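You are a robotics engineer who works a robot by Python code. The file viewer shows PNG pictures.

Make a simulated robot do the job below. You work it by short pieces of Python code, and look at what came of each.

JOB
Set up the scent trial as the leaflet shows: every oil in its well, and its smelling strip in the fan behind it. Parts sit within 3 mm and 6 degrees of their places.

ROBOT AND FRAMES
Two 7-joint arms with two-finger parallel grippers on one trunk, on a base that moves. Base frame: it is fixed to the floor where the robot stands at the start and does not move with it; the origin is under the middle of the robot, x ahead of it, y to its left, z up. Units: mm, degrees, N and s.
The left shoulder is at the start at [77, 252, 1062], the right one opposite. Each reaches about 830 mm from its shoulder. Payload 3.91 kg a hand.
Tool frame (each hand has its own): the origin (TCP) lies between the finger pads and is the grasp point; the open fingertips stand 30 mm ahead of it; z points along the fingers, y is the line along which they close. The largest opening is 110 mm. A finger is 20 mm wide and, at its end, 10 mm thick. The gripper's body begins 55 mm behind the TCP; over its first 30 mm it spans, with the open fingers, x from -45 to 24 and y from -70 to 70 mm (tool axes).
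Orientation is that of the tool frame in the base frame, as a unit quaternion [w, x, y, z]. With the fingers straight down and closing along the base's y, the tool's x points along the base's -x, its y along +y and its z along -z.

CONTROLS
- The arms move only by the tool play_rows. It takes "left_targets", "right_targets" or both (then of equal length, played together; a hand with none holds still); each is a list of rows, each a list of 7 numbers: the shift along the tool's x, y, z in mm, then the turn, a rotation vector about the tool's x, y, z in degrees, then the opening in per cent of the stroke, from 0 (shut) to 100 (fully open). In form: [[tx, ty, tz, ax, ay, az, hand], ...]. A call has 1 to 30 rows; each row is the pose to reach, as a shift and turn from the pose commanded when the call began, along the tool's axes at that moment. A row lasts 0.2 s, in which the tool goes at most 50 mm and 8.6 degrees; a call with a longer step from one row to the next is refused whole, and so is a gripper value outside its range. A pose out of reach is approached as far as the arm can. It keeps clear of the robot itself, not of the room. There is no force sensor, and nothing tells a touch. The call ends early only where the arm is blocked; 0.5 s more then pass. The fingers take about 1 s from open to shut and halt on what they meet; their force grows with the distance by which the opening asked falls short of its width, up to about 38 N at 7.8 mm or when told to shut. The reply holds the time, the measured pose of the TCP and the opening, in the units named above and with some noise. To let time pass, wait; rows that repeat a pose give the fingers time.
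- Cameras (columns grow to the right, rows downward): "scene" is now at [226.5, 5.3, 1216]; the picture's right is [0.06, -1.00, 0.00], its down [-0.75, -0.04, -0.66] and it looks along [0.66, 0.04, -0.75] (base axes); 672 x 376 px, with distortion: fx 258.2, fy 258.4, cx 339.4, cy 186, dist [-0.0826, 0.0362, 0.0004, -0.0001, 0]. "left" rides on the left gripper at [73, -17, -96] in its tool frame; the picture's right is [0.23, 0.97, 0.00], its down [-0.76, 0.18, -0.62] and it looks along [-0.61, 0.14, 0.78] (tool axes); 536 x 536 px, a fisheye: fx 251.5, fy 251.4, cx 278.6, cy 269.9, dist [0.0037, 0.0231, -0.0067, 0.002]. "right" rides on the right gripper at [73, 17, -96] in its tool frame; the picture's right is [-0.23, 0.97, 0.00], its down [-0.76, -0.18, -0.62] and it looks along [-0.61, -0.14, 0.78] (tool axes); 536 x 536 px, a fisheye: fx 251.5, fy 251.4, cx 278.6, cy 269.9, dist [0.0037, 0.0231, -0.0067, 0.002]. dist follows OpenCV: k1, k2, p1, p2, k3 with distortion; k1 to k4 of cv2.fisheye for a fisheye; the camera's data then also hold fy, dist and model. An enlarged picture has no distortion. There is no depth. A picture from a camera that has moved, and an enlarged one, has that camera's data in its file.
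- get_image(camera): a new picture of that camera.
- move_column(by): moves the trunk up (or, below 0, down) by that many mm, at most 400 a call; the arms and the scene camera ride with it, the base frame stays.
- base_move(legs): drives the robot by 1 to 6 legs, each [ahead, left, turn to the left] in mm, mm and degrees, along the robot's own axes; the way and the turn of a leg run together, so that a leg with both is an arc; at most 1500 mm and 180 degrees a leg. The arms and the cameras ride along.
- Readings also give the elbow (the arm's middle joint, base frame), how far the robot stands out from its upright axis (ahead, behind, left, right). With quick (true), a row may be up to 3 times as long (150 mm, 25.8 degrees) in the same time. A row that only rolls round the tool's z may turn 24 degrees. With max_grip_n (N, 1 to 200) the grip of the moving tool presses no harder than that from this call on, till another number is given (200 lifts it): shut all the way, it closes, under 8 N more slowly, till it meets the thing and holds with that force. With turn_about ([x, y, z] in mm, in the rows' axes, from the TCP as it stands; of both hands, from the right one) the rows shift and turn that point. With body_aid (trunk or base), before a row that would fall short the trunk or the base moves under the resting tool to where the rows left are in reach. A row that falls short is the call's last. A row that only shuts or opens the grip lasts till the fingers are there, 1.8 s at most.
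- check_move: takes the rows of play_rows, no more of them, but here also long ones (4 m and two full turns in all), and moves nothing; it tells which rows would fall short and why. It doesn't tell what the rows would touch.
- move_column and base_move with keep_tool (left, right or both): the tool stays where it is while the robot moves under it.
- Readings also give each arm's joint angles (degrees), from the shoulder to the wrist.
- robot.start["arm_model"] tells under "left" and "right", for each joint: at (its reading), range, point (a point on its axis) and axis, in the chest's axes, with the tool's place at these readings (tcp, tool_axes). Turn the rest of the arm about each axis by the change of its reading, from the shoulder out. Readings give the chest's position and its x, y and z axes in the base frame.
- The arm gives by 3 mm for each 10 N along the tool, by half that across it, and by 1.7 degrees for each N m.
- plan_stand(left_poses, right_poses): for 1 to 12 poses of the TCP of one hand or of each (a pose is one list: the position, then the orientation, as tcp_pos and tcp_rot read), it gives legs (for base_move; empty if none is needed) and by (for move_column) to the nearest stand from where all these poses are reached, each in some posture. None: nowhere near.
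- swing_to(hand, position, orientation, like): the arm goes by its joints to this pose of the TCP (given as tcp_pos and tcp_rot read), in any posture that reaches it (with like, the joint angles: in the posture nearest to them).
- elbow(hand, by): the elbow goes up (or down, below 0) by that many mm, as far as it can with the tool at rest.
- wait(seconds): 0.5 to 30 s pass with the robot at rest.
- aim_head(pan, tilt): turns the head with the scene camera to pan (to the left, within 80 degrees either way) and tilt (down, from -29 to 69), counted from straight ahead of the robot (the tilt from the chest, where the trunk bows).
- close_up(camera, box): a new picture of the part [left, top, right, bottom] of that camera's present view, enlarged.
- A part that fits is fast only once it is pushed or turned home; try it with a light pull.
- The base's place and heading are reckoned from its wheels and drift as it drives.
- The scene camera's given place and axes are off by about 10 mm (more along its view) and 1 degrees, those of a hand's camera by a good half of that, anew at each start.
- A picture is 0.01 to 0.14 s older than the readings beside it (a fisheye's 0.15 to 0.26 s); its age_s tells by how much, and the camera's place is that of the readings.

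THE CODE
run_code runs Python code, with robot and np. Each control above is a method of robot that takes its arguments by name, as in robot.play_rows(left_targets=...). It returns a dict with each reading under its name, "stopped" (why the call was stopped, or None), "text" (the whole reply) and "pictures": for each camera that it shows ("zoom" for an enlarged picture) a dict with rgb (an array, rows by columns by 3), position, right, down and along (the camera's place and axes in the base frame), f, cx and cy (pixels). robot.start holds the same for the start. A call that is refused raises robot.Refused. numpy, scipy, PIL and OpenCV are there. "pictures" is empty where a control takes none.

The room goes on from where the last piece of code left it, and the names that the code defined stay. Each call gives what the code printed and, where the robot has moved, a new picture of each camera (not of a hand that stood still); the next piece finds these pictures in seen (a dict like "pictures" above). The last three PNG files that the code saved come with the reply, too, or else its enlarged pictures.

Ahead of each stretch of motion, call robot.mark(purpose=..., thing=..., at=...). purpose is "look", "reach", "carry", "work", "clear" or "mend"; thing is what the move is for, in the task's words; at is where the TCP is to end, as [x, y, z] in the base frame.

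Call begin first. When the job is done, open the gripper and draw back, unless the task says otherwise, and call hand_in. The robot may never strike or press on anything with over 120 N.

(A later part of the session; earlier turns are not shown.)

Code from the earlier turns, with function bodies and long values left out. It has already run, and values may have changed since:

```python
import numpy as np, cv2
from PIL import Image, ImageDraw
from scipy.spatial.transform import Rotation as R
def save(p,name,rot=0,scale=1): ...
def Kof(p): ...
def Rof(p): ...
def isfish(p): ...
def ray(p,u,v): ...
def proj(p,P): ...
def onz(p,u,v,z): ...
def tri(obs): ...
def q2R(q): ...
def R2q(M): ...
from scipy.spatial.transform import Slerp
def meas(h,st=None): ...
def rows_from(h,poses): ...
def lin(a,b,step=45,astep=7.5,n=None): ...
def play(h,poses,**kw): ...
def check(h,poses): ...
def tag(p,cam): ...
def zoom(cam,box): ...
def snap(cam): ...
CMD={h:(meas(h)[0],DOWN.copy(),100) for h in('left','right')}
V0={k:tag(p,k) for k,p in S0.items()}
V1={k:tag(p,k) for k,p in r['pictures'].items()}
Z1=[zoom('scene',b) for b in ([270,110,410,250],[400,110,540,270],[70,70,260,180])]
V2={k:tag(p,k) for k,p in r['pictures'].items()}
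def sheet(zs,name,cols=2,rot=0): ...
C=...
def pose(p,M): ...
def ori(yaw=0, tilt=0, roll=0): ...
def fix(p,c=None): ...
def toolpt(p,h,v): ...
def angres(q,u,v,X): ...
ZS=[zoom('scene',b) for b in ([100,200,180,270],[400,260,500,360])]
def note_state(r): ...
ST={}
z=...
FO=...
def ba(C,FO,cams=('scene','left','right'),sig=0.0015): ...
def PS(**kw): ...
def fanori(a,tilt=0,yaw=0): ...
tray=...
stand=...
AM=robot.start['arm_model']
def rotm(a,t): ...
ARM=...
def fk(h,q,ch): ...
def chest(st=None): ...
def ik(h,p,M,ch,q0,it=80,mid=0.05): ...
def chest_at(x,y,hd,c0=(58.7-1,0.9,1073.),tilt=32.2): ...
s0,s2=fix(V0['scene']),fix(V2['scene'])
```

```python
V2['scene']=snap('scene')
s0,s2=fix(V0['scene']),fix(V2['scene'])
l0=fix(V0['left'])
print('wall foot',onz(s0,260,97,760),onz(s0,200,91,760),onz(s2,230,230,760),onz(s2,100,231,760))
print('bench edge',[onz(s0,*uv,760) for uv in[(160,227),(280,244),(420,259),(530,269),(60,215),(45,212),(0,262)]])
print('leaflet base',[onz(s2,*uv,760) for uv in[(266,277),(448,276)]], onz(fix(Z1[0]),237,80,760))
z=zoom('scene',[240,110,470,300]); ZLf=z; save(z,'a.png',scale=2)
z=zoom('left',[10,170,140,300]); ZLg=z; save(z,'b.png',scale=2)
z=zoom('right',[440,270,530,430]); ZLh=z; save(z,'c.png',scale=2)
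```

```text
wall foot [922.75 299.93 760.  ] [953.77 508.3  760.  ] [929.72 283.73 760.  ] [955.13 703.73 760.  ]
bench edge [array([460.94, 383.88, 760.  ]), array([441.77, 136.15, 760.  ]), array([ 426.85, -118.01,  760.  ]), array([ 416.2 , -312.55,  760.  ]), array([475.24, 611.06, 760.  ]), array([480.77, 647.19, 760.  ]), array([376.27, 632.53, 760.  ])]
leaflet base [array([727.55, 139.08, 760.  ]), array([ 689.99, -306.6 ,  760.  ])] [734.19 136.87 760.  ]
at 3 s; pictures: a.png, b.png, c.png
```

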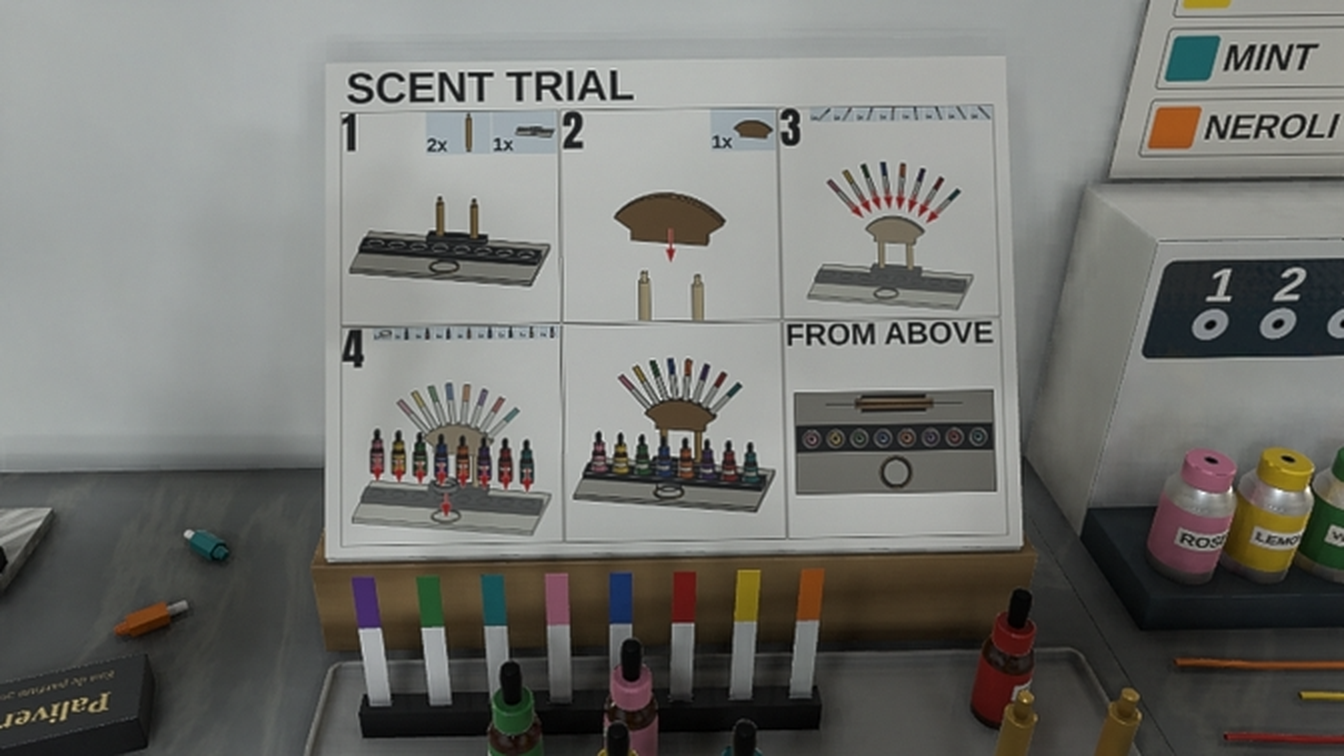

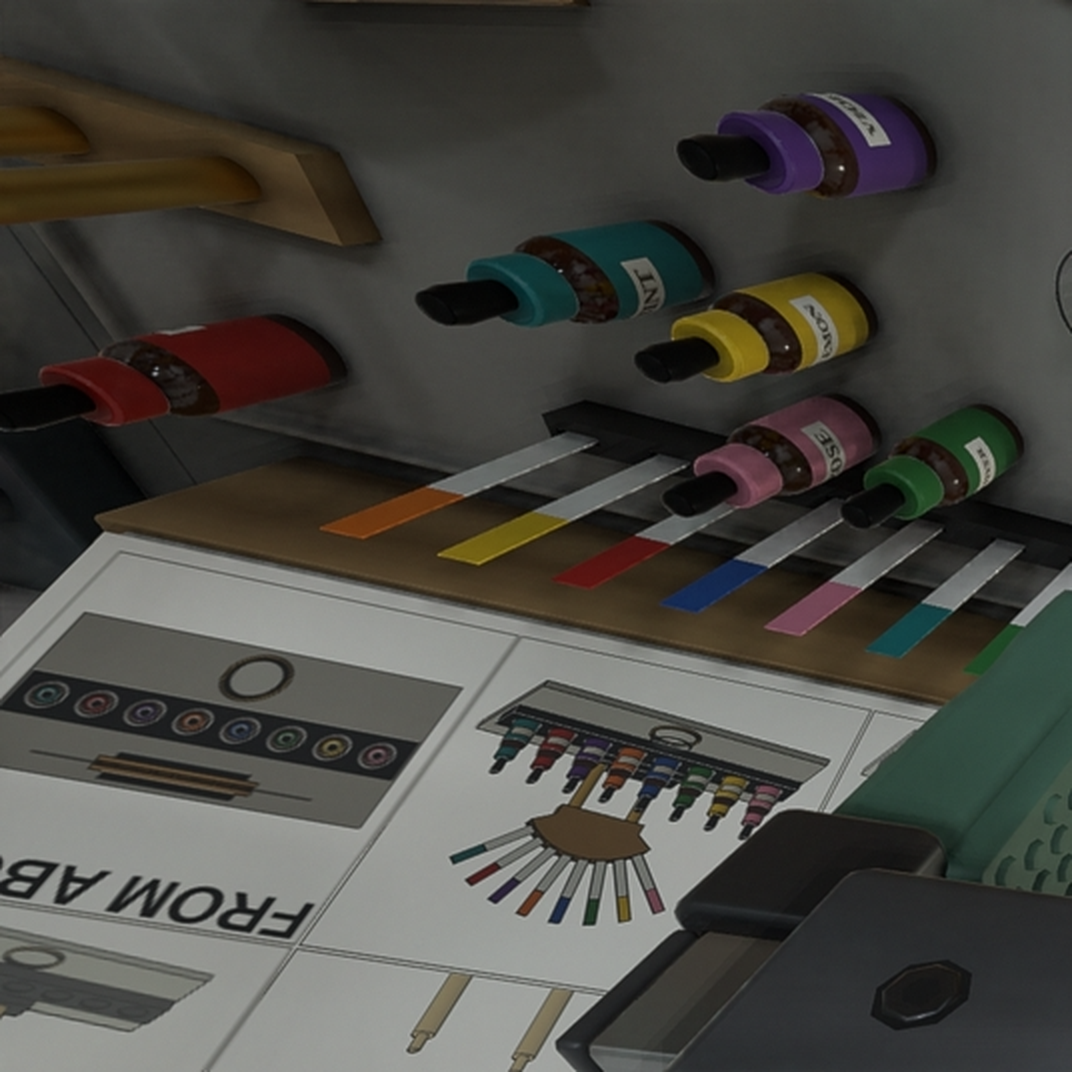

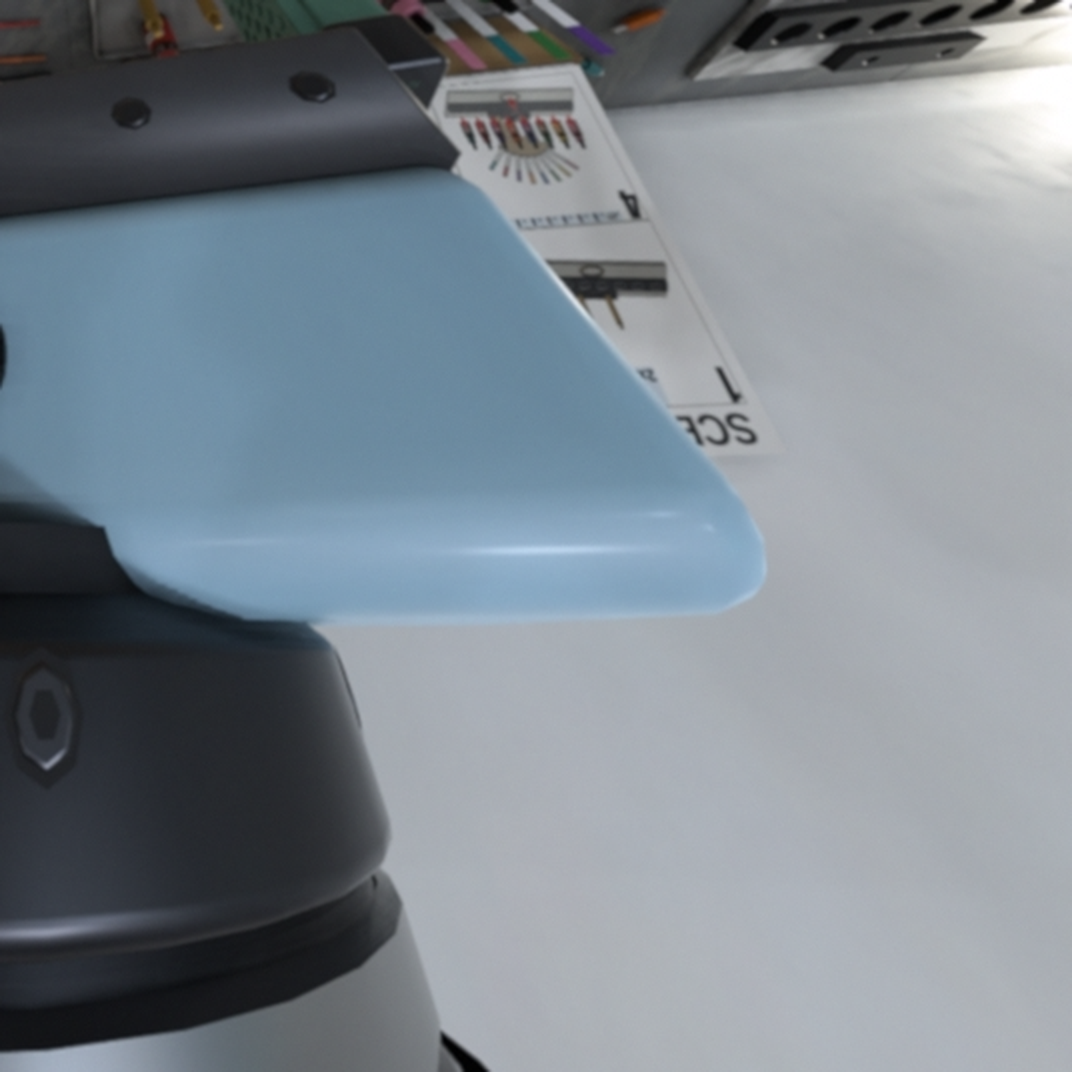

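```python
h2=lambda u,v:(u/2,v/2)
C.update(
 lfTL=[(ZLf,*h2(326,63)),(ZLh,*h2(782,453))],
 lfBL=[(ZLf,*h2(326,560)),(ZLh,*h2(580,66))],
 lfBR=[(ZLf,*h2(1022,549)),(ZLg,*h2(107,533))],
 plR=[(ZLf,*h2(1037,553)),(ZLg,*h2(95,518))],
 s8=[(ZLf,*h2(812,569)),(ZLg,*h2(344,535)),(Z1[0],580,45)],
 s7=[(ZLf,*h2(748,570)),(ZLg,*h2(460,560)),(Z1[0],533,41)],
 s6=[(ZLf,*h2(685,572)),(ZLg,*h2(576,584)),(Z1[0],487,38)],
 s5=[(ZLf,*h2(621,573)),(ZLg,*h2(681,608)),(Z1[0],442,35)],
 s4=[(ZLf,*h2(557,574)),(ZLg,*h2(784,631)),(Z1[0],397,32)],
 s3=[(ZLf,*h2(492,575)),(ZLg,*h2(882,653)),(Z1[0],353,29)],
 red=[(ZLf,*h2(1022,593)),(Z1[1],369,72),(ZLg,-6,206)],
 teal=[(Z1[0],517,138),(ZLg,*h2(425,304)),(ZS[1],728-672,122)],
 yellow=[(Z1[0],432,129),(ZLg,*h2(644,363))],
 pink=[(Z1[0],445,83),(ZLg,*h2(672,499)),(ZLf,*h2(631,643))],
 green=[(Z1[0],362,88),(ZLg,*h2(851,512)),(ZLf,*h2(510,665))],
)
C['violet'].append((ZLg,*h2(686,158))); C['strip1']+=[(ZLf,*h2(364,578))]
C['holeL'].append((ZLh,*h2(943,49))); C['holeR'].append((ZLh,*h2(869,60)))
ba(C,FO)
```

```text
scene [-5.45  8.1  21.93 -2.18 -0.21  0.2 ]
left [-1.42 -1.69  2.16  0.17  0.21  0.03]
right [ 3.29  3.99 -8.27  0.74  0.12  0.13]
rms 0.576476178946085
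stFR [697.83 367.48 767.82] [0.6, 0.6]
stFL [730.91 759.86 751.65] [0.2, 0.2]
stBR [887.87 362.23 763.62] [0.5, 0.4, 0.1]
holeR [872.48 513.06 779.93] [0.4, 0.6, 0.6]
holeL [875.12 583.24 779.52] [0.4, 0.4, 0.8, 1.6]
well8 [799.43 393.92 782.34] [0.7, 0.6, 0.3]
pen [555.65 169.35 763.63] [0.3, 0.2, 0.1]
orange [497.77 114.52 854.35] [0.5, 0.6, 0.5]
violet [512.16   2.72 855.17] [0.6, 1.5, 1.6]
post1 [ 578.73 -228.84  857.81] [0.1, 0.6, 0.5]
post2 [ 575.35 -278.86  857.91] [0.3, 0.3, 0.2]
blue [ 508.85 -276.78  852.31] [0.7, 0.3, 0.3]
trayc [459.01 141.38 766.93] [0.3, 0.3, 0.2]
strip1 [670.55  91.36 871.23] [1.1, 2.0, 0.9]
lfTL [ 893.18  118.77 1090.61] [0.3, 0.3]
lfBL [734.13 126.34 833.3 ] [1.7, 1.7]
lfBR [ 710.06 -293.7   829.58] [1.4, 1.4]
plR [ 709.58 -303.99  824.29] [0.1, 0.1]
s8 [ 657.88 -145.29  871.35] [0.4, 0.3, 0.3]
s7 [ 659.35 -110.81  872.13] [0.5, 0.1, 0.5]
s6 [662.1  -77.28 870.96] [0.7, 0.3, 0.8]
s5 [663.75 -43.5  871.48] [0.5, 0.0, 0.5]
s4 [665.7   -9.66 871.64] [0.4, 0.1, 0.4]
s3 [667.18  24.15 872.27] [0.1, 0.2, 0.1]
red [ 648.83 -261.49  852.25] [0.7, 0.7, 0.3]
teal [574.52 -92.81 856.04] [0.7, 0.3, 1.0]
yellow [578.69 -34.54 855.85] [0.5, 0.5]
pink [628.84 -45.75 855.26] [0.2, 0.7, 0.8]
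green [619.53  15.42 855.6 ] [0.2, 0.8, 0.8]
at 3 s; pictures: none, as the robot has not moved
```

```python
print('wall',[onz(fix(ZLh),*h2(*uv),756) for uv in[(610,108),(800,90),(1060,66)]])
print('side table',[onz(l0,*uv,756) for uv in[(470,200),(493,140),(530,165),(340,135),(450,190)]])
def flat(a,side=1,yaw=-3.3):
    # closing along the bench's depth; a: tips lean to +y; side +1: camera on the -y side
    return R.from_euler('z',yaw,degrees=True).as_matrix()@R.from_euler('x',a,degrees=True).as_matrix()@ori(90*side,0)
def best(h,ch,opts,seeds):
    b=(-999,None,None)
    for i,(p,M) in enumerate(opts):
        for s in seeds:
            q,e,m,pts=ik(h,np.array(p,float),M,ch,s,it=40)
            sc=min(m,q[3]-20) if e<2 else -e
            if sc>b[0]: b=(sc,i,q)
    return b
seeds=[[130,46,-70,90,-80,80,-100],[90,20,-30,60,0,30,0],[110,60,-70,60,-80,70,60]]
T=dict(
 post2=[([575,-279,855],ori(y,30)) for y in(-75,-50)],
 red=[([649,-261,845],ori(y,t)) for y,t in((-60,30),(-30,30),(0,20))],
 fan=[([505,-150,830],flat(a,-1,14)) for a in(0,-20)],
 s8=[([658,-145,890],flat(0,-1))],
 s8e=[([658,-145,890],ori(-3,20))],
 hole=[([875,583,880],ori(y,30)) for y in(0,25)],
 fanP=[([873,548,930],flat(0,-1))],
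 fanP2=[([873,548,930],flat(0,1))],
 sl1=[([880,680,1000],flat(-42,-1))],
 sl1b=[([880,680,1000],flat(-42,1))],
 sl8=[([866,420,1000],flat(42,-1))],
 sl8b=[([866,420,1000],flat(42,1))],
 sl4=[([873,560,1060],flat(-6,-1))],
 w1=[([820,720,860],ori(y,25)) for y in(0,)],
)
import time; t0=time.time()
for b in[(150,300,-60),(200,300,-60),(200,300,-45),(200,250,-30),(220,200,-20),(220,350,-60),(200,380,-75)]:
    ch=chest_at(*b); print(b,ch[0]+ch[1]@[20,252,0],{k:round(best('left',ch,o,seeds)[0]) for k,o in T.items()})
print(time.time()-t0)
```

```text
wall [array([938.6 , 308.23, 756.  ]), array([954.12, 523.62, 756.  ]), array([975.22, 798.69, 756.  ])]
side table [array([478.88, 656.8 , 756.  ]), array([349.06, 641.77, 756.  ]), array([339.96, 781.01, 756.  ]), array([461.8 , 354.75, 756.  ]), array([479.17, 595.13, 756.  ])]
(150, 300, -60) [ 406.33  361.82 1062.34] {'post2': 36, 'red': 43, 'fan': 44, 's8': 27, 's8e': 27, 'hole': 33, 'fanP': 19, 'fanP2': 19, 'sl1': -37, 'sl1b': -26, 'sl8': 16, 'sl8b': 16, 'sl4': 14, 'w1': 32}
(200, 300, -60) [ 456.33  361.82 1062.34] {'post2': 36, 'red': 41, 'fan': 42, 's8': 28, 's8e': 26, 'hole': 28, 'fanP': 13, 'fanP2': 13, 'sl1': 8, 'sl1b': 8, 'sl8': 14, 'sl8b': 14, 'sl4': 10, 'w1': 32}
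(200, 300, -45) [ 431.59  426.06 1062.34] {'post2': 7, 'red': 10, 'fan': 24, 's8': 21, 's8e': 21, 'hole': 26, 'fanP': 31, 'fanP2': 29, 'sl1': 19, 'sl1b': 19, 'sl8': -59, 'sl8b': 6, 'sl4': 23, 'w1': 32}
(200, 250, -30) [ 391.08  431.71 1062.34] {'post2': -118, 'red': -57, 'fan': 12, 's8': 2, 's8e': 6, 'hole': 34, 'fanP': 16, 'fanP2': 16, 'sl1': 2, 'sl1b': 2, 'sl8': 2, 'sl8b': 7, 'sl4': 0, 'w1': 36}
(220, 200, -20) [ 376.62  412.13 1062.34] {'post2': -148, 'red': -133, 'fan': 7, 's8': -23, 's8e': 1, 'hole': 39, 'fanP': 19, 'fanP2': 19, 'sl1': -29, 'sl1b': -12, 'sl8': 6, 'sl8b': 6, 'sl4': 6, 'w1': 39}
(220, 350, -60) [ 476.33  411.82 1062.34] {'post2': 24, 'red': 29, 'fan': 36, 's8': 27, 's8e': 27, 'hole': 19, 'fanP': 14, 'fanP2': 14, 'sl1': 13, 'sl1b': 11, 'sl8': 14, 'sl8b': 14, 'sl4': 10, 'w1': 31}
(200, 380, -75) [ 463.6   373.37 1062.34] {'post2': 40, 'red': 45, 'fan': 41, 's8': 27, 's8e': 25, 'hole': 26, 'fanP': 11, 'fanP2': 1, 'sl1': 8, 'sl1b': 8, 'sl8': 11, 'sl8b': 11, 'sl4': 0, 'w1': 29}
11.043508052825928
at 3 s; pictures: none, as the robot has not moved
```

```python
za=zoom('right',[290,0,460,90]); zb=zoom('left',[170,0,320,60]); zc=zoom('scene',[0,130,160,290])
save(za,'a.png',scale=2); save(zc,'b.png',scale=2)
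Image.fromarray(V0['right']['rgb'][0:110,180:380]).resize((1000,550),Image.LANCZOS).save('c.png')
r0,r1=fix(V0['right']),fix(V1['right'])
print('right knee',tri([(r0,237,50),(r1,350,36)]),'left knee',tri([(r0,327,32),(r1,425,36)]))
```

```text
Traceback (most recent call last):
  File "code17", line 5, in <module>
    r0,r1=fix(V0['right']),fix(V1['right'])
                               ~~^^^^^^^^^
KeyError: 'right'
at 3 s; pictures: a.png, b.png, c.png
```

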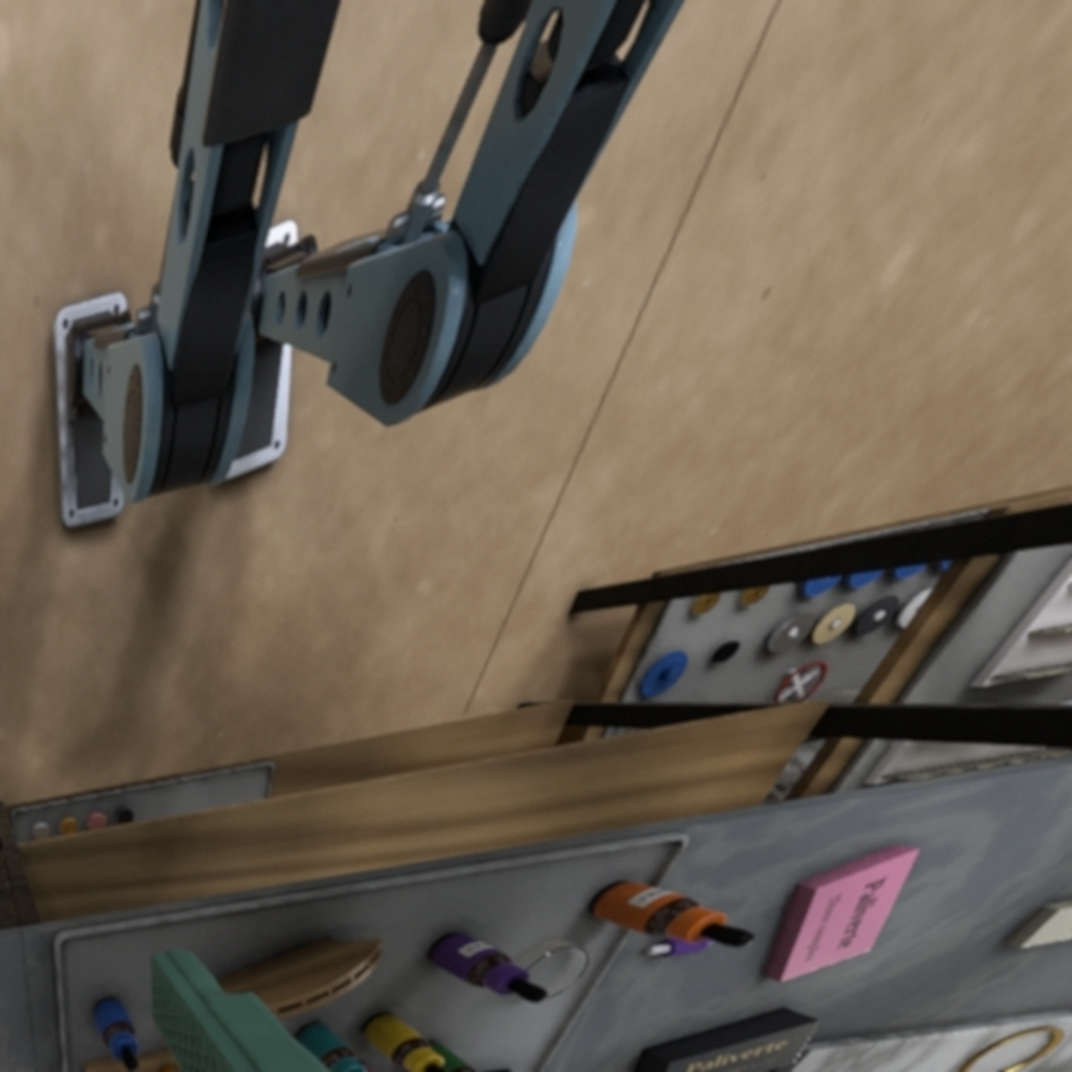

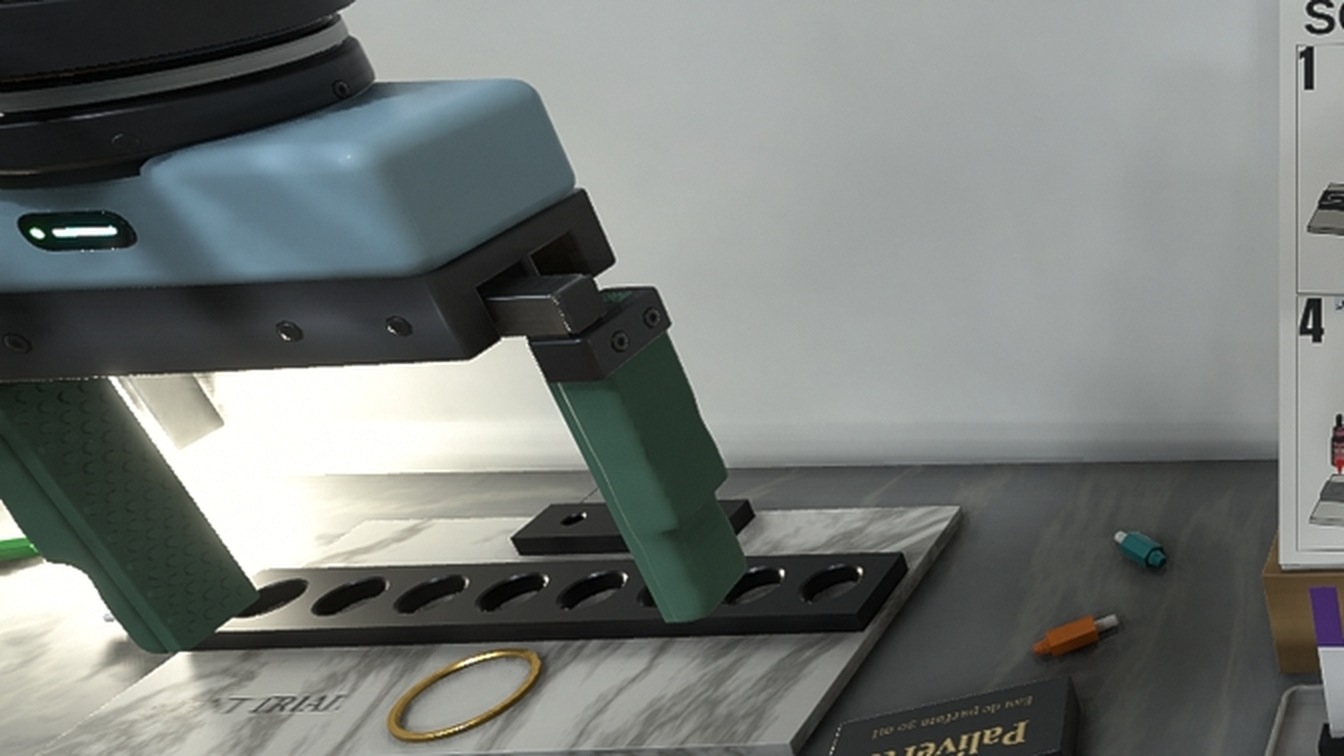

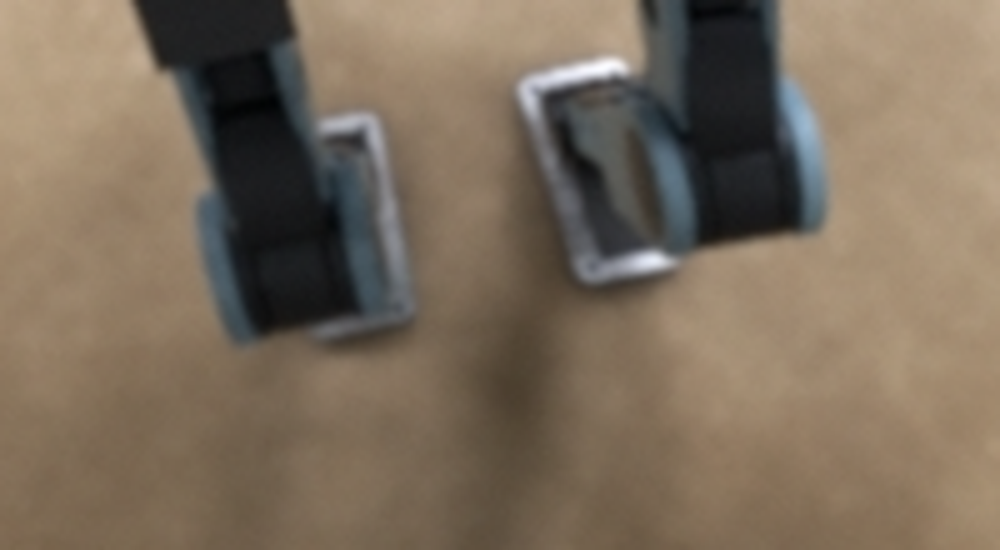

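```python
r0=fix(V0['right'])
print('left knee outer',tri([(r0,345,46),(fix(za),260,184)]),'inner',tri([(r0,314,50),(fix(za),211,204)]))
print('right knee',tri([(r0,228,68),(fix(za),68,250)]))
print('feet',onz(fix(za),35,263,10),onz(fix(za),143,226,10),onz(fix(za),28,155,10))
print('legs of bench',onz(fix(za),287,303,0),onz(fix(za),262,353,0))
for nm,uv in dict(railR=(470,358),blueR=(425,274),blueTop=(370,125)).items():
    o,d=ray(fix(zc),*h2(*uv)); P,M=meas('left'); oo=M.T@(o-P); dd=M.T@d
    print(nm,[oo+dd*(x-oo[0])/dd[0] for x in(20,24)])
T2=dict(T); T2.pop('s8e'); T2.pop('fanP2'); T2.pop('sl1b'); T2.pop('sl8b')
T2['orange']=[([498,114,840],ori(y,20)) for y in(-30,)]
T2['s1']=[([670,91,890],flat(0,-1))]
T2['dish']=[([560,110,790],ori(-30,0))]
T2['ring']=[([750,560,800],ori(0,20))]
T2['sl1']=[([880,690,1000],flat(-42,-1))]
for b in[(200,310,-55),(220,300,-50),(200,330,-50),(220,280,-50),(240,280,-50),(220,320,-55)]:
    ch=chest_at(*b); print(b,ch[0]+ch[1]@[20,252,0],{k:round(best('left',ch,o,seeds)[0]) for k,o in T2.items()})
```

```text
left knee outer (array([154.94, 161.94, 450.26]), [1.6, 1.6]) inner (array([161.14,  73.62, 472.45]), [0.2, 0.2])
right knee (array([ 151.27, -155.  ,  431.17]), [1.4, 1.4])
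feet [  92.82 -147.26   10.  ] [ 90.69 167.73  10.  ] [-103.77 -143.76   10.  ]
legs of bench [371.5  663.87   0.  ] [501.34 637.83   0.  ]
railR [array([ 20.  , -51.71, -53.85]), array([ 24.  , -55.59, -56.11])]
blueR [array([ 20.  , -51.66, -73.74]), array([ 24.  , -55.54, -75.64])]
blueTop [array([  20.  ,  -55.88, -105.42]), array([  24.  ,  -59.68, -106.76])]
(200, 310, -55) [ 449.97  393.93 1062.34] {'post2': 25, 'red': 29, 'fan': 37, 's8': 28, 'hole': 26, 'fanP': 19, 'sl1': 13, 'sl8': -185, 'sl4': 15, 'w1': 32, 'orange': -8, 's1': 24, 'dish': 12, 'ring': 9}
(220, 300, -50) [ 461.7   405.4  1062.34] {'post2': 17, 'red': 21, 'fan': 29, 's8': 28, 'hole': 22, 'fanP': 23, 'sl1': 17, 'sl8': -134, 'sl4': 17, 'w1': 32, 'orange': 1, 's1': 25, 'dish': 13, 'ring': 6}
(200, 330, -50) [ 441.7   435.4  1062.34] {'post2': 8, 'red': 7, 'fan': 27, 's8': 22, 'hole': 23, 'fanP': 27, 'sl1': 20, 'sl8': -90, 'sl4': 20, 'w1': 32, 'orange': 7, 's1': 28, 'dish': 20, 'ring': 6}
(220, 280, -50) [ 461.7   385.4  1062.34] {'post2': 21, 'red': 26, 'fan': 32, 's8': 28, 'hole': 25, 'fanP': 22, 'sl1': 13, 'sl8': -161, 'sl4': 17, 'w1': 32, 'orange': -21, 's1': 21, 'dish': 10, 'ring': 8}
(240, 280, -50) [ 481.7   385.4  1062.34] {'post2': 20, 'red': 24, 'fan': 30, 's8': 28, 'hole': 21, 'fanP': 18, 'sl1': 16, 'sl8': -181, 'sl4': 15, 'w1': 32, 'orange': -17, 's1': 19, 'dish': 8, 'ring': 5}
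(220, 320, -55) [ 469.97  403.93 1062.34] {'post2': 21, 'red': 26, 'fan': 34, 's8': 28, 'hole': 21, 'fanP': 17, 'sl1': 18, 'sl8': -192, 'sl4': 14, 'w1': 32, 'orange': 1, 's1': 24, 'dish': 12, 'ring': 4}
at 3 s; pictures: none, as the robot has not moved
```

```python
rr_=robot.wait(seconds=0.5) if False else None
g=robot.get_image(camera='right'); print(g['text'],g['taken'],g['pictures']['right']['position'],za['position'],ST['right_tcp_pos'])
g=robot.check_move(right_targets=[[0,0,0,0,0,0,100]]); print(g.keys(),g['text'])
rng=np.random.default_rng(0)
def allsol(h,ch,p,M,n=14):
    out=[]
    for i in range(n):
        lo,hi=ARM[h]['rng'].T; s=lo+(hi-lo)*rng.uniform(.1,.9,7)
        q,e,m,pts=ik(h,np.array(p,float),M,ch,s,it=60)
        if e<2 and not any(np.abs(q-o[1]).max()<25 for o in out): out.append((m,q,pts[3]))
    return sorted(out,key=lambda o:-o[0])
ch=chest_at(200,310,-55)
for k,o in T2.items():
    print(k)
    for m,q,el in allsol('left',ch,*o[0])[:4]: print('   ',round(m),np.round(q),np.round(el))
```

```text
taken  [ 267.5 -350.6 1169.1] [ 267.5 -350.6 1169.1] [338.8, -367.2, 1076.5]
dict_keys(['stopped', 'text', 'every row is in reach', 'pictures']) every row is in reach
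post2
    25 [113.   2. -81.  57.  60. -68.  37.] [ 624.  113. 1014.]
    25 [ 123.    2. -100.   57. -103.   58. -138.] [ 625.  109. 1061.]
red
    29 [ 121.    6. -100.   55. -108.   61. -128.] [ 646.  124. 1053.]
    28 [109.   5. -74.  55.  50. -72.  45.] [640. 127. 996.]
fan
    29 [121.   6. -96.  74.  91. -84.  47.] [ 645.  123. 1053.]
    29 [ 122.    6.  -98.   74.  -88.   82. -133.] [ 645.  122. 1059.]
s8
    28 [128.  16. -97.  63.  97. -87.   8.] [ 689.  162. 1090.]
hole
    26 [131.  30.  94. 118. -63. -81. -98.] [ 762.  281. 1104.]
    26 [-31.  38.  84. 118.  61. -83.  28.] [512. 702. 947.]
    26 [135.  30.  95. 118. 116.  78.  81.] [ 760.  285. 1121.]
    7 [ 70. 140. -87. 118.  83. -21.  52.] [ 560.  647. 1251.]
fanP
    30 [138.  26.  86. 101.  77.  85.  15.] [ 748.  267. 1142.]
    20 [ 93. 127. -71. 101. 106. -81. -63.] [ 596.  679. 1158.]
    18 [ 85. 129. -70. 101. -70.  76. 116.] [ 596.  670. 1182.]
    11 [-50.  58.  97. 101. -91. 104. 120.] [ 608.  688. 1046.]
sl1
    13 [ 72. 123. -96.  46.  -1. 102.  57.] [ 632.  648. 1181.]
    7 [ 103.  122.  -79.   46.  141. -108. -106.] [ 611.  681. 1118.]
    0 [ -61.   60.  109.   45.  123. -115. -100.] [ 616.  684. 1081.]
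    0 [-61.  60. 109.  45. -58. 115.  81.] [ 616.  683. 1080.]
sl8
    18 [110.  -5.  65. 107.  68.  84.  38.] [ 639.  124. 1006.]
    15 [ 29. 132. -20. 107. 105. -95. -33.] [ 680.  505. 1277.]
    13 [ 28. 134. -21. 107. -74.  93. 147.] [ 678.  499. 1283.]
sl4
    16 [153.  28.  70.  89.  65.  99.  19.] [ 734.  307. 1215.]
    14 [ 81. 133. -53.  89. -58.  92. 108.] [ 579.  663. 1214.]
w1
    32 [-33.  26.  92. 105.  70. -83.   3.] [444. 707. 945.]
    31 [ 134.   54.   92.  105.  -69.  -84. -107.] [ 781.  421. 1096.]
    2 [  77.  145. -106.  105.  135.  -19.  -15.] [ 518.  669. 1240.]
    0 [ -54.   27.   86.  105.  -97.   64. -172.] [ 431.  727. 1040.]
orange
s1
    24 [130.  57. -96. 120.  94. -88.  24.] [ 783.  378. 1087.]
    20 [-28. 127.  57. 120. 102. -74.  22.] [ 769.  372. 1159.]
dish
    12 [ 115.   48.  -99.  132. -103.   83.  -70.] [ 775.  326. 1027.]
    12 [113.  48. -98. 132.  76. -84. 110.] [ 775.  328. 1021.]
    10 [-46. 137.  59. 132.  81. -67. 113.] [ 769.  302. 1103.]
    10 [-45. 137.  59. 132. -99.  67. -67.] [ 768.  301. 1103.]
ring
    9 [ 128.   30.  108.  135.  -59.  -80. -116.] [ 763.  279. 1078.]
    9 [ -43.   23.   72.  135. -120.   76. -143.] [419. 716. 978.]
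    9 [-33.  21.  73. 135.  58. -84.  32.] [413. 699. 931.]
    9 [133.  32. 108. 135. 119.  75.  61.] [ 765.  290. 1105.]
at 3 s; pictures: scene
```

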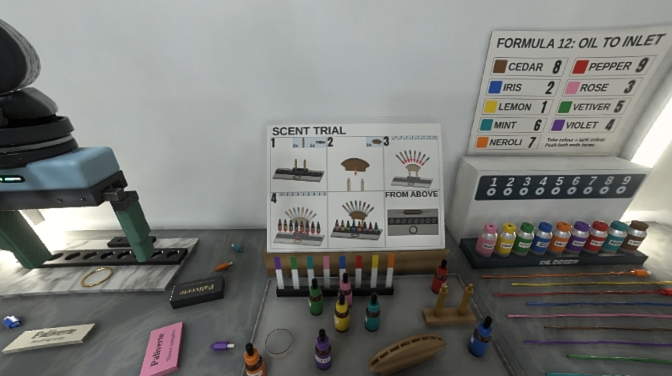

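```python
def trace(h,ch,q,poses,it=12):
    out=[]
    for p,M,_ in poses:
        q,e,m,pts=ik(h,np.array(p,float),M,ch,q,it=it+10); out.append((q,e,m,pts))
    return out
def evalstand(b,tasks,verbose=False,c0=(57.7,0.9,1073.),tilt=32.2):
    ch=chest_at(*b,c0=c0,tilt=tilt); res={}
    home=(np.array([720,130,960.]),ori(-45,10),0)
    q,e,m,_=ik('left',home[0],home[1],ch,[125,50,-80,100,95,-85,40],it=80)
    for k,(p,M) in tasks.items():
        o=trace('left',ch,q,lin(home,(p,M,0),step=110,astep=25),it=8)
        qq,e,m,pts=ik('left',np.array(p,float),M,ch,o[-1][0],it=60)
        res[k]=round(min(m,qq[3]-20)) if e<2 else -round(e)
        if verbose: print(k,res[k],np.round(qq),np.round(pts[3]))
    return res
T3=dict(post2=([575,-279,855],ori(-70,30)),red=([649,-261,845],ori(-45,20)),blue=([509,-277,845],ori(-80,20)),fan=([505,-150,830],flat(0,-1,14)),
 s8=([658,-145,880],flat(0,-1)),s1=([670,91,880],flat(0,-1)),hole=([875,583,870],ori(0,30)),fanP=([873,548,930],flat(0,-1)),
 sl1=([880,680,990],flat(-42,-1)),sl4=([873,560,1050],flat(-6,-1)),sl8=([866,420,990],flat(42,-1)),w1=([820,720,860],ori(20,15)),w7=([802,440,860],ori(-78,20)),
 orange=([498,114,845],ori(-40,0)),ring=([745,560,800],ori(-10,10)))
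t0=time.time()
for b in[(160,280,-50),(200,280,-50),(160,260,-45),(200,260,-45),(200,220,-40),(160,220,-40),(220,180,-30),(180,180,-30)]:
    ch=chest_at(*b); print(b,np.round(ch[0]+ch[1]@[20,252,0]),evalstand(b,T3))
print(time.time()-t0)
evalstand((200,260,-45),T3,True)
```

```text
(160, 280, -50) [ 402.  385. 1062.] {'post2': 23, 'red': 9, 'blue': 16, 'fan': 29, 's8': 28, 's1': 27, 'hole': 19, 'fanP': 30, 'sl1': -15, 'sl4': 23, 'sl8': -88, 'w1': 14, 'w7': 27, 'orange': 7, 'ring': 15}
(200, 280, -50) [ 442.  385. 1062.] {'post2': 21, 'red': 17, 'blue': 13, 'fan': 26, 's8': 28, 's1': 24, 'hole': 13, 'fanP': 24, 'sl1': 7, 'sl4': 19, 'sl8': -131, 'w1': 9, 'w7': 21, 'orange': 4, 'ring': 11}
(160, 260, -45) [ 392.  386. 1062.] {'post2': 19, 'red': 5, 'blue': 11, 'fan': 25, 's8': 28, 's1': 28, 'hole': 25, 'fanP': 34, 'sl1': -20, 'sl4': 23, 'sl8': -44, 'w1': 20, 'w7': 33, 'orange': 7, 'ring': 20}
(200, 260, -45) [ 432.  386. 1062.] {'post2': 17, 'red': 12, 'blue': 9, 'fan': 22, 's8': 28, 's1': 25, 'hole': 19, 'fanP': 29, 'sl1': 6, 'sl4': 23, 'sl8': -83, 'w1': 14, 'w7': 25, 'orange': 5, 'ring': 15}
(200, 220, -40) [ 420.  366. 1062.] {'post2': 17, 'red': 13, 'blue': 9, 'fan': 21, 's8': 29, 's1': 24, 'hole': 24, 'fanP': 33, 'sl1': -22, 'sl4': 24, 'sl8': -55, 'w1': 20, 'w7': 29, 'orange': 2, 'ring': 19}
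(160, 220, -40) [ 380.  366. 1062.] {'post2': 19, 'red': 13, 'blue': 12, 'fan': 24, 's8': 28, 's1': 28, 'hole': 30, 'fanP': 34, 'sl1': -39, 'sl4': 23, 'sl8': -13, 'w1': 27, 'w7': 37, 'orange': 5, 'ring': 24}
(220, 180, -30) [ 411.  362. 1062.] {'post2': 8, 'red': 5, 'blue': 1, 'fan': 13, 's8': 21, 's1': 24, 'hole': 34, 'fanP': 35, 'sl1': -53, 'sl4': -25, 'sl8': 0, 'w1': 31, 'w7': 31, 'orange': 2, 'ring': 24}
(180, 180, -30) [ 371.  362. 1062.] {'post2': 10, 'red': 4, 'blue': 3, 'fan': 16, 's8': 22, 's1': 29, 'hole': 40, 'fanP': 15, 'sl1': -72, 'sl4': 0, 'sl8': 1, 'w1': 37, 'w7': 40, 'orange': 5, 'ring': 31}
6.684006452560425
post2 17 [114.  -6. -85.  59.  60. -68.  43.] [ 615.  110. 1019.]
red 12 [117. -11. -87.  37.  68. -75.  50.] [ 590.   93. 1035.]
blue 9 [117. -14. -88.  51.  73. -72.  32.] [ 575.   86. 1032.]
fan 22 [121.  -1. -96.  76.  91. -84.  46.] [ 640.  125. 1053.]
s8 28 [127.   8. -97.  63.  97. -87.   6.] [ 679.  163. 1085.]
s1 25 [129.  50. -97. 119.  93. -87.  20.] [ 765.  384. 1087.]
hole 19 [ 96. 128. -86. 114.  77. -44.  42.] [ 516.  699. 1144.]
fanP 29 [ 77. 118. -58.  96. 108. -79. -66.] [ 590.  661. 1167.]
sl1 6 [  92.  109.  -69.   39.  141. -109. -108.] [ 616.  660. 1111.]
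sl4 23 [ 69. 124. -42.  85. 122. -91. -75.] [ 574.  649. 1212.]
sl8 -83 [ 170.   78. -137.  104.   78. -115.  -34.] [ 712.  560. 1113.]
w1 14 [ 95. 133. -91.  98.  99. -53.  29.] [ 487.  702. 1157.]
w7 25 [102. 120. -83. 119. 106. -59. -38.] [ 556.  692. 1115.]
orange 5 [125.  33. -99. 139.  86. -83. 111.] [ 751.  287. 1074.]
ring 15 [ 72. 132. -89. 127.  88. -33.  34.] [ 530.  666. 1215.]
at 3 s; pictures: none, as the robot has not moved
```

```python
T4=dict(T3); T4.update(sl8=([866,425,990],flat(17,-1)),sl7=([868,455,1020],flat(10,-1)),sl1=([880,670,985],flat(-40,-1)),sl2=([878,640,1020],flat(-30,-1)),orange=([498,114,845],ori(-30,-10)),red=([649,-261,845],ori(-55,25)),blue=([509,-277,845],ori(-80,25)))
for b in[(200,260,-45),(220,260,-45),(220,240,-42),(200,280,-45),(220,270,-42),(230,250,-40),(200,290,-48)]:
    ch=chest_at(*b); print(b,np.round(ch[0]+ch[1]@[20,252,0]),evalstand(b,T4))
evalstand((215,260,-44),T4,True)
```

```text
(200, 260, -45) [ 432.  386. 1062.] {'post2': 17, 'red': 18, 'blue': 12, 'fan': 22, 's8': 28, 's1': 25, 'hole': 19, 'fanP': 29, 'sl1': 9, 'sl4': 23, 'sl8': 23, 'w1': 14, 'w7': 25, 'orange': 10, 'ring': 15, 'sl7': 23, 'sl2': 15}
(220, 260, -45) [ 452.  386. 1062.] {'post2': 16, 'red': 17, 'blue': 11, 'fan': 20, 's8': 29, 's1': 23, 'hole': 16, 'fanP': 27, 'sl1': 11, 'sl4': 21, 'sl8': 23, 'w1': 11, 'w7': 21, 'orange': 9, 'ring': 13, 'sl7': 22, 'sl2': 16}
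(220, 240, -42) [ 445.  378. 1062.] {'post2': 15, 'red': 17, 'blue': 10, 'fan': 19, 's8': 29, 's1': 22, 'hole': 19, 'fanP': 29, 'sl1': 9, 'sl4': 23, 'sl8': -46, 'w1': 14, 'w7': 23, 'orange': 7, 'ring': 15, 'sl7': 23, 'sl2': 15}
(200, 280, -45) [ 432.  406. 1062.] {'post2': 12, 'red': 11, 'blue': 7, 'fan': 18, 's8': 26, 's1': 29, 'hole': 20, 'fanP': 30, 'sl1': 12, 'sl4': 23, 'sl8': -38, 'w1': 14, 'w7': 24, 'orange': 14, 'ring': 15, 'sl7': 23, 'sl2': 17}
(220, 270, -42) [ 445.  408. 1062.] {'post2': 8, 'red': 8, 'blue': 3, 'fan': 14, 's8': 23, 's1': 28, 'hole': 21, 'fanP': 31, 'sl1': 13, 'sl4': 24, 'sl8': -28, 'w1': 14, 'w7': 21, 'orange': 13, 'ring': 13, 'sl7': -50, 'sl2': 17}
(230, 250, -40) [ 450.  396. 1062.] {'post2': 9, 'red': 10, 'blue': 4, 'fan': 14, 's8': 24, 's1': 25, 'hole': 22, 'fanP': 31, 'sl1': 12, 'sl4': 24, 'sl8': -29, 'w1': 15, 'w7': 20, 'orange': 11, 'ring': 13, 'sl7': -49, 'sl2': 17}
(200, 290, -48) [ 438.  404. 1062.] {'post2': 15, 'red': 15, 'blue': 10, 'fan': 21, 's8': 28, 's1': 28, 'hole': 17, 'fanP': 27, 'sl1': 12, 'sl4': 21, 'sl8': 23, 'w1': 10, 'w7': 22, 'orange': 13, 'ring': 14, 'sl7': 23, 'sl2': 17}
post2 14 [115.  -9. -86.  58.  61. -68.  44.] [ 621.  109. 1023.]
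red 15 [115.  -8. -85.  49.  63. -72.  48.] [ 627.  113. 1025.]
blue 9 [115. -14. -88.  57.  68. -69.  37.] [ 595.   94. 1025.]
fan 19 [121.  -4. -96.  75.  90. -84.  47.] [ 645.  123. 1052.]
s8 28 [127.   6. -97.  63.  97. -87.   8.] [ 687.  162. 1085.]
s1 24 [129.  47. -97. 120.  93. -86.  23.] [ 777.  380. 1088.]
hole 18 [ 97. 129. -86. 117.  76. -44.  43.] [ 518.  706. 1143.]
fanP 29 [ 78. 118. -58.  99. 108. -79. -64.] [ 593.  670. 1168.]
sl1 11 [  99.  113.  -72.   52.  138. -104. -103.] [ 599.  682. 1111.]
sl4 22 [ 71. 125. -42.  88. 122. -91. -73.] [ 577.  658. 1212.]
sl8 -49 [ 122.   90.  -70.  106.   85. -115.  -37.] [ 697.  609. 1072.]
w1 12 [ 93. 135. -91. 101.  99. -52.  31.] [ 490.  705. 1165.]
w7 22 [101. 120. -83. 122. 105. -58. -37.] [ 562.  698. 1118.]
orange 10 [122.  32. -97. 134.  95. -81. 115.] [ 764.  293. 1060.]
ring 15 [ 72. 132. -89. 129.  85. -32.  37.] [ 537.  670. 1219.]
sl7 23 [ 49. 124. -22. 103. 114. -87. -50.] [ 623.  609. 1240.]
sl2 16 [ 90. 118. -61.  65. 133. -99. -94.] [ 582.  683. 1146.]
at 3 s; pictures: none, as the robot has not moved
```

```python
def tolocal(b,p,M):
    Z=R.from_euler('z',b[2],degrees=True).as_matrix(); return Z.T@(np.array(p,float)-[b[0],b[1],0]),Z.T@M
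for b in[(200,270,-46),(200,275,-48)]:
    print(b)
    for k,(p,M) in T4.items():
        r=robot.plan_stand(left_poses=[pose(*tolocal(b,p,M))])
        if r['legs'] or r['by']: print('  ',k,r['legs'],r['by'])
b=(200,272,-47)
p,M=tolocal(b,[570,-110,1010],ori(-70,30)); print(p)
print(ik('left',p,M,chest(),[125,30,-90,90,80,-75,45])[:3])
```

```text
(200, 270, -46)
   post2 [[75.0, -75.0, 0.0]] 0.0
   red [[75.0, -75.0, 0.0]] 0.0
   blue [[75.0, -75.0, 0.0]] 0.0
   fan [[0.0, -75.0, 0.0]] 0.0
   s8 [[75.0, 0.0, 0.0]] 0.0
   sl1 [[0.0, 150.0, 0.0]] 0.0
   sl2 [[0.0, 75.0, 0.0]] 0.0
(200, 275, -48)
   post2 [[75.0, -75.0, 0.0]] 0.0
   red [[75.0, -75.0, 0.0]] 0.0
   blue [[75.0, -75.0, 0.0]] 0.0
   fan [[0.0, -75.0, 0.0]] 0.0
   s8 [[75.0, 0.0, 0.0]] 0.0
   sl1 [[0.0, 150.0, 0.0]] 0.0
   sl2 [[0.0, 75.0, 0.0]] 0.0
[ 531.72   10.08 1010.  ]
(array([133.72,  21.75, -83.93, 105.52,  76.71, -82.71,  62.22]), np.float64(0.005678961806687097), np.float64(32.29210235642769))
at 3 s; pictures: scene
```

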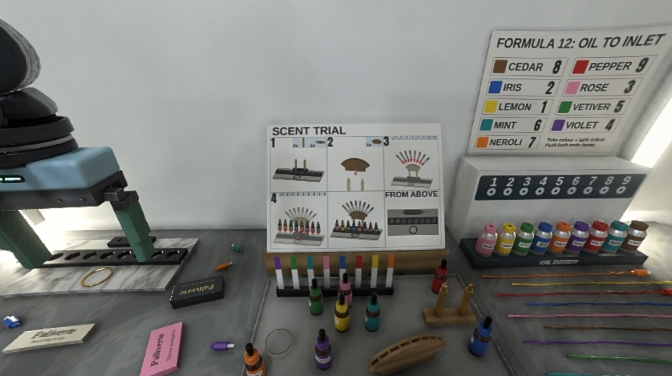

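```python
b=(200,272,-47)
for k in ['post2','red','blue','fan','s8','sl1','sl2','sl8','w1']:
    p,M=tolocal(b,*T4[k]); r=robot.check_move(left_targets=rows_from('left',[(p,M,50)])); print(k,np.round(p),r['text'],'\n')
```

```text
post2 [ 659. -102.  855.] every row is in reach 

red [696. -35. 845.] every row is in reach 

blue [ 612. -148.  845.] every row is in reach 

fan [517. -65. 830.] every row is in reach 

s8 [617.  51. 880.] every row is in reach 

sl1 [173. 769. 985.] left hand would fall short: row 1 (row 1: joint 7 at its end (1 is at the shoulder); short by 359.0 mm and 36.0 degrees; another posture of the arm reaches the last pose; with body_aid the robot looks for a place from which the rows are in reach) 

sl2 [ 193.  747. 1020.] left hand would fall short: row 1 (row 1: joint 7 at its end (1 is at the shoulder); short by 328.0 mm and 31.0 degrees; another posture of the arm reaches the last pose; with body_aid the robot looks for a place from which the rows are in reach) 

sl8 [342. 591. 990.] left hand would fall short: row 1 (row 1: joint 6, 7 at its end (1 is at the shoulder); short by 162.0 mm and 21.0 degrees; another posture of the arm reaches the last pose; with body_aid the robot looks for a place from which the rows are in reach) 

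w1 [ 95. 759. 860.] every row is in reach
at 3 s; pictures: scene
```

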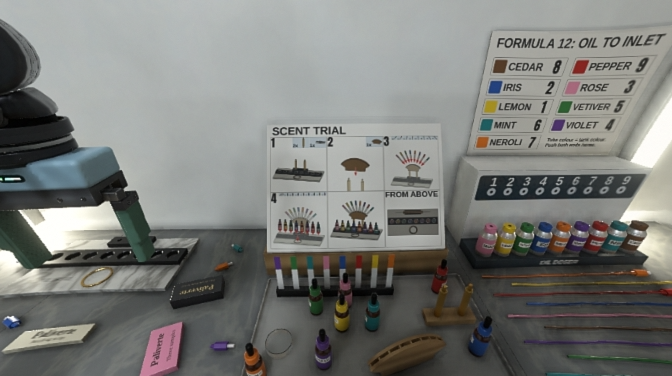

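```python
b=(200,272,-47)
p,M=tolocal(b,[570,-110,1010],ori(-70,30))
robot.mark(purpose='reach',thing='post',at=[float(x) for x in p])
r=robot.swing_to(hand='left',position=[float(x) for x in p],orientation=R2q(M),like=[133.7,21.8,-84,105.5,76.7,-82.7,62]); note_state(r); print(r['text'])
CMD['left']=(p,M,100)
def L(p,M): return (*tolocal(b,p,M),50)
mid=lambda M:L([720,250,1020],M)
for k in ['post2','red','blue','fan','s8','s1','hole','fanP','sl1','sl2','sl4','sl7','sl8','w1','w7','ring','orange']:
    pp,MM=T4[k]
    rows=[L(pp,MM)] if pp[1]<200 else [mid(MM),L(np.array(pp)+MM@[0,0,-50],MM),L(pp,MM)]
    print(k,robot.check_move(left_targets=rows_from('left',rows))['text'])
```

```text
t: 9.1
left_tcp_pos: [532.1, 10.4, 1010.6]
left_tcp_rot: [0.253, 0.192, 0.947, -0.052]
left_finger_gap: 109.7
left_joint angles: [131.6, 21.5, -81.4, 105.5, 75.3, -84.8, 61.7]
left_elbow: [392.2, 348.9, 1123.7]
right_tcp_pos: [338.7, -367.3, 1077.0]
right_tcp_rot: [0.0, 0.0, 1.0, 0.001]
right_finger_gap: 110.0
right_joint angles: [157.4, 77.8, -87.2, 124.7, -60.7, 115.2, -126.2]
right_elbow: [156.0, -569.9, 1121.5]
trunk travel left (down, up): [-325.0, 189.0]
robot x, y, heading: [1.0, -0.7, -0.3]
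stands out: [579.0, 311.0, 407.0, 639.0]
chest position: [59.4, 0.1, 1074.1]
chest axes: [[0.8463, 0.0, -0.5327], [0.0, 1.0, 0.0], [0.5327, 0.0, 0.8463]]
head pan, tilt: [-4.9, 25.0]
post2 every row is in reach
red every row is in reach
blue every row is in reach
fan every row is in reach
s8 every row is in reach
s1 every row is in reach
hole left hand would fall short: row 2 (row 2: joint 4 at its end (1 is at the shoulder); short by 338.0 mm and 0.0 degrees; another posture of the arm reaches the last pose; with body_aid the robot looks for a place from which the rows are in reach)
fanP every row is in reach
sl1 every row is in reach
sl2 every row is in reach
sl4 every row is in reach
sl7 left hand would fall short: row 2, 3 (row 2: joint 1, 6 at its end (1 is at the shoulder); short by 198.0 mm and 0.0 degrees; another posture of the arm reaches the last pose; with body_aid the robot looks for a place from which the rows are in reach)
sl8 left hand would fall short: row 2, 3 (row 2: joint 1, 6 at its end (1 is at the shoulder); short by 181.0 mm and 0.0 degrees; another posture of the arm reaches the last pose; with body_aid the robot looks for a place from which the rows are in reach)
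w1 every row is in reach
w7 every row is in reach
ring every row is in reach
orange every row is in reach
at 9 s; pictures: scene, left
```

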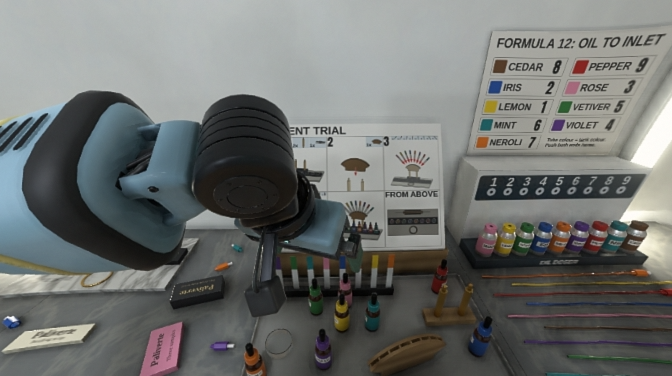

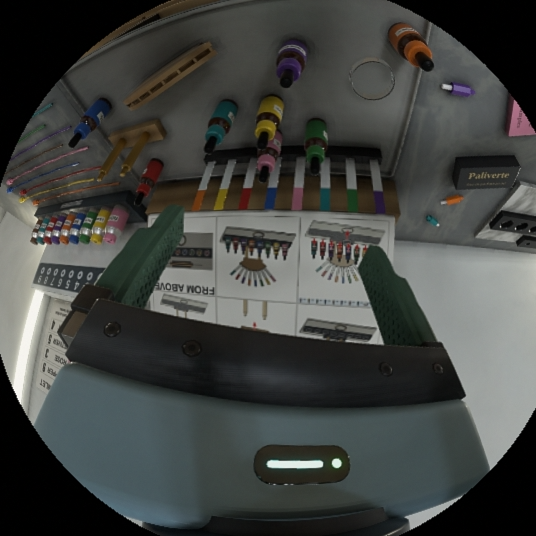

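```python
V3=snap('left')
P,M=meas('left'); print('cam in tool',M.T@(V3['position']-P))
ZT=[zoom('left',b) for b in ([190,90,300,210],[290,100,400,220],[60,80,180,200],[115,25,225,125],[260,20,340,100],[340,15,440,115])]
sheet(ZT,'a.png',3)
def route(M0,pp,MM,via):
    sl=Slerp([0,1],R.from_matrix([M0,MM])); return [L(v,sl(f).as_matrix()) for v,f in via]+[L(np.array(pp)+MM@[0,0,-40],MM),L(pp,MM)]
for b in[(200,272,-47),(185,275,-47)]:
  print(b)
  cur=ori(-70,30)
  for k,M0,via in [('hole',ori(-70,30),[([740,100,980],0.1),([840,380,960],0.5)]),('sl7',flat(-20,-1),[([740,100,980],0),([850,330,1040],0.2)]),('sl8',flat(-25,-1),[([740,100,980],0),([850,300,1020],0.2)])]:
    pp,MM=T4[k]
    print(k,robot.check_move(left_targets=rows_from('left',route(M0,pp,MM,via)))['text'])
  for k in('sl1','sl2','sl4'):
    pp,MM=T4[k]
    print(k,robot.check_move(left_targets=rows_from('left',route(flat(0,-1),pp,MM,[([740,100,1000],0),([800,380,1080],0.2)])))['text'])
```

```text
cam in tool [ 73.87 -15.33 -94.66]
(200, 272, -47)
hole every row is in reach
sl7 every row is in reach
sl8 left hand would fall short: row 3, 4 (row 3: joint 1, 6 at its end (1 is at the shoulder); short by 56.0 mm and 16.0 degrees; another posture of the arm reaches the last pose; with body_aid the robot looks for a place from which the rows are in reach)
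sl1 left hand would fall short: row 2, 3 (row 2: joint 6 at its end (1 is at the shoulder); short by 57.0 mm and 1.0 degrees; another posture of the arm reaches the last pose; with body_aid the robot looks for a place from which the rows are in reach)
sl2 left hand would fall short: row 2, 3 (row 2: joint 1, 6 at its end (1 is at the shoulder); short by 61.0 mm and 1.0 degrees; another posture of the arm reaches the last pose; with body_aid the robot looks for a place from which the rows are in reach)
sl4 left hand would fall short: row 2, 3, 4 (row 2: joint 1, 6 at its end (1 is at the shoulder); short by 75.0 mm and 0.0 degrees; another posture of the arm reaches the last pose; with body_aid the robot looks for a place from which the rows are in reach)
(185, 275, -47)
hole every row is in reach
sl7 left hand would fall short: row 3, 4 (row 3: joint 6 at its end (1 is at the shoulder); short by 80.0 mm and 16.0 degrees; another posture of the arm reaches the last pose; with body_aid the robot looks for a place from which the rows are in reach)
sl8 left hand would fall short: row 3, 4 (row 3: joint 1, 6 at its end (1 is at the shoulder); short by 49.0 mm and 14.0 degrees; another posture of the arm reaches the last pose; with body_aid the robot looks for a place from which the rows are in reach)
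sl1 left hand would fall short: row 2, 3 (row 2: joint 1, 6 at its end (1 is at the shoulder); short by 49.0 mm and 1.0 degrees; another posture of the arm reaches the last pose; with body_aid the robot looks for a place from which the rows are in reach)
sl2 left hand would fall short: row 2, 3 (row 2: joint 1, 6 at its end (1 is at the shoulder); short by 55.0 mm and 1.0 degrees; another posture of the arm reaches the last pose; with body_aid the robot looks for a place from which the rows are in reach)
sl4 left hand would fall short: row 2, 3, 4 (row 2: joint 1, 6 at its end (1 is at the shoulder); short by 70.0 mm and 0.0 degrees; another posture of the arm reaches the last pose; with body_aid the robot looks for a place from which the rows are in reach)
at 9 s; pictures: scene, a.png
```

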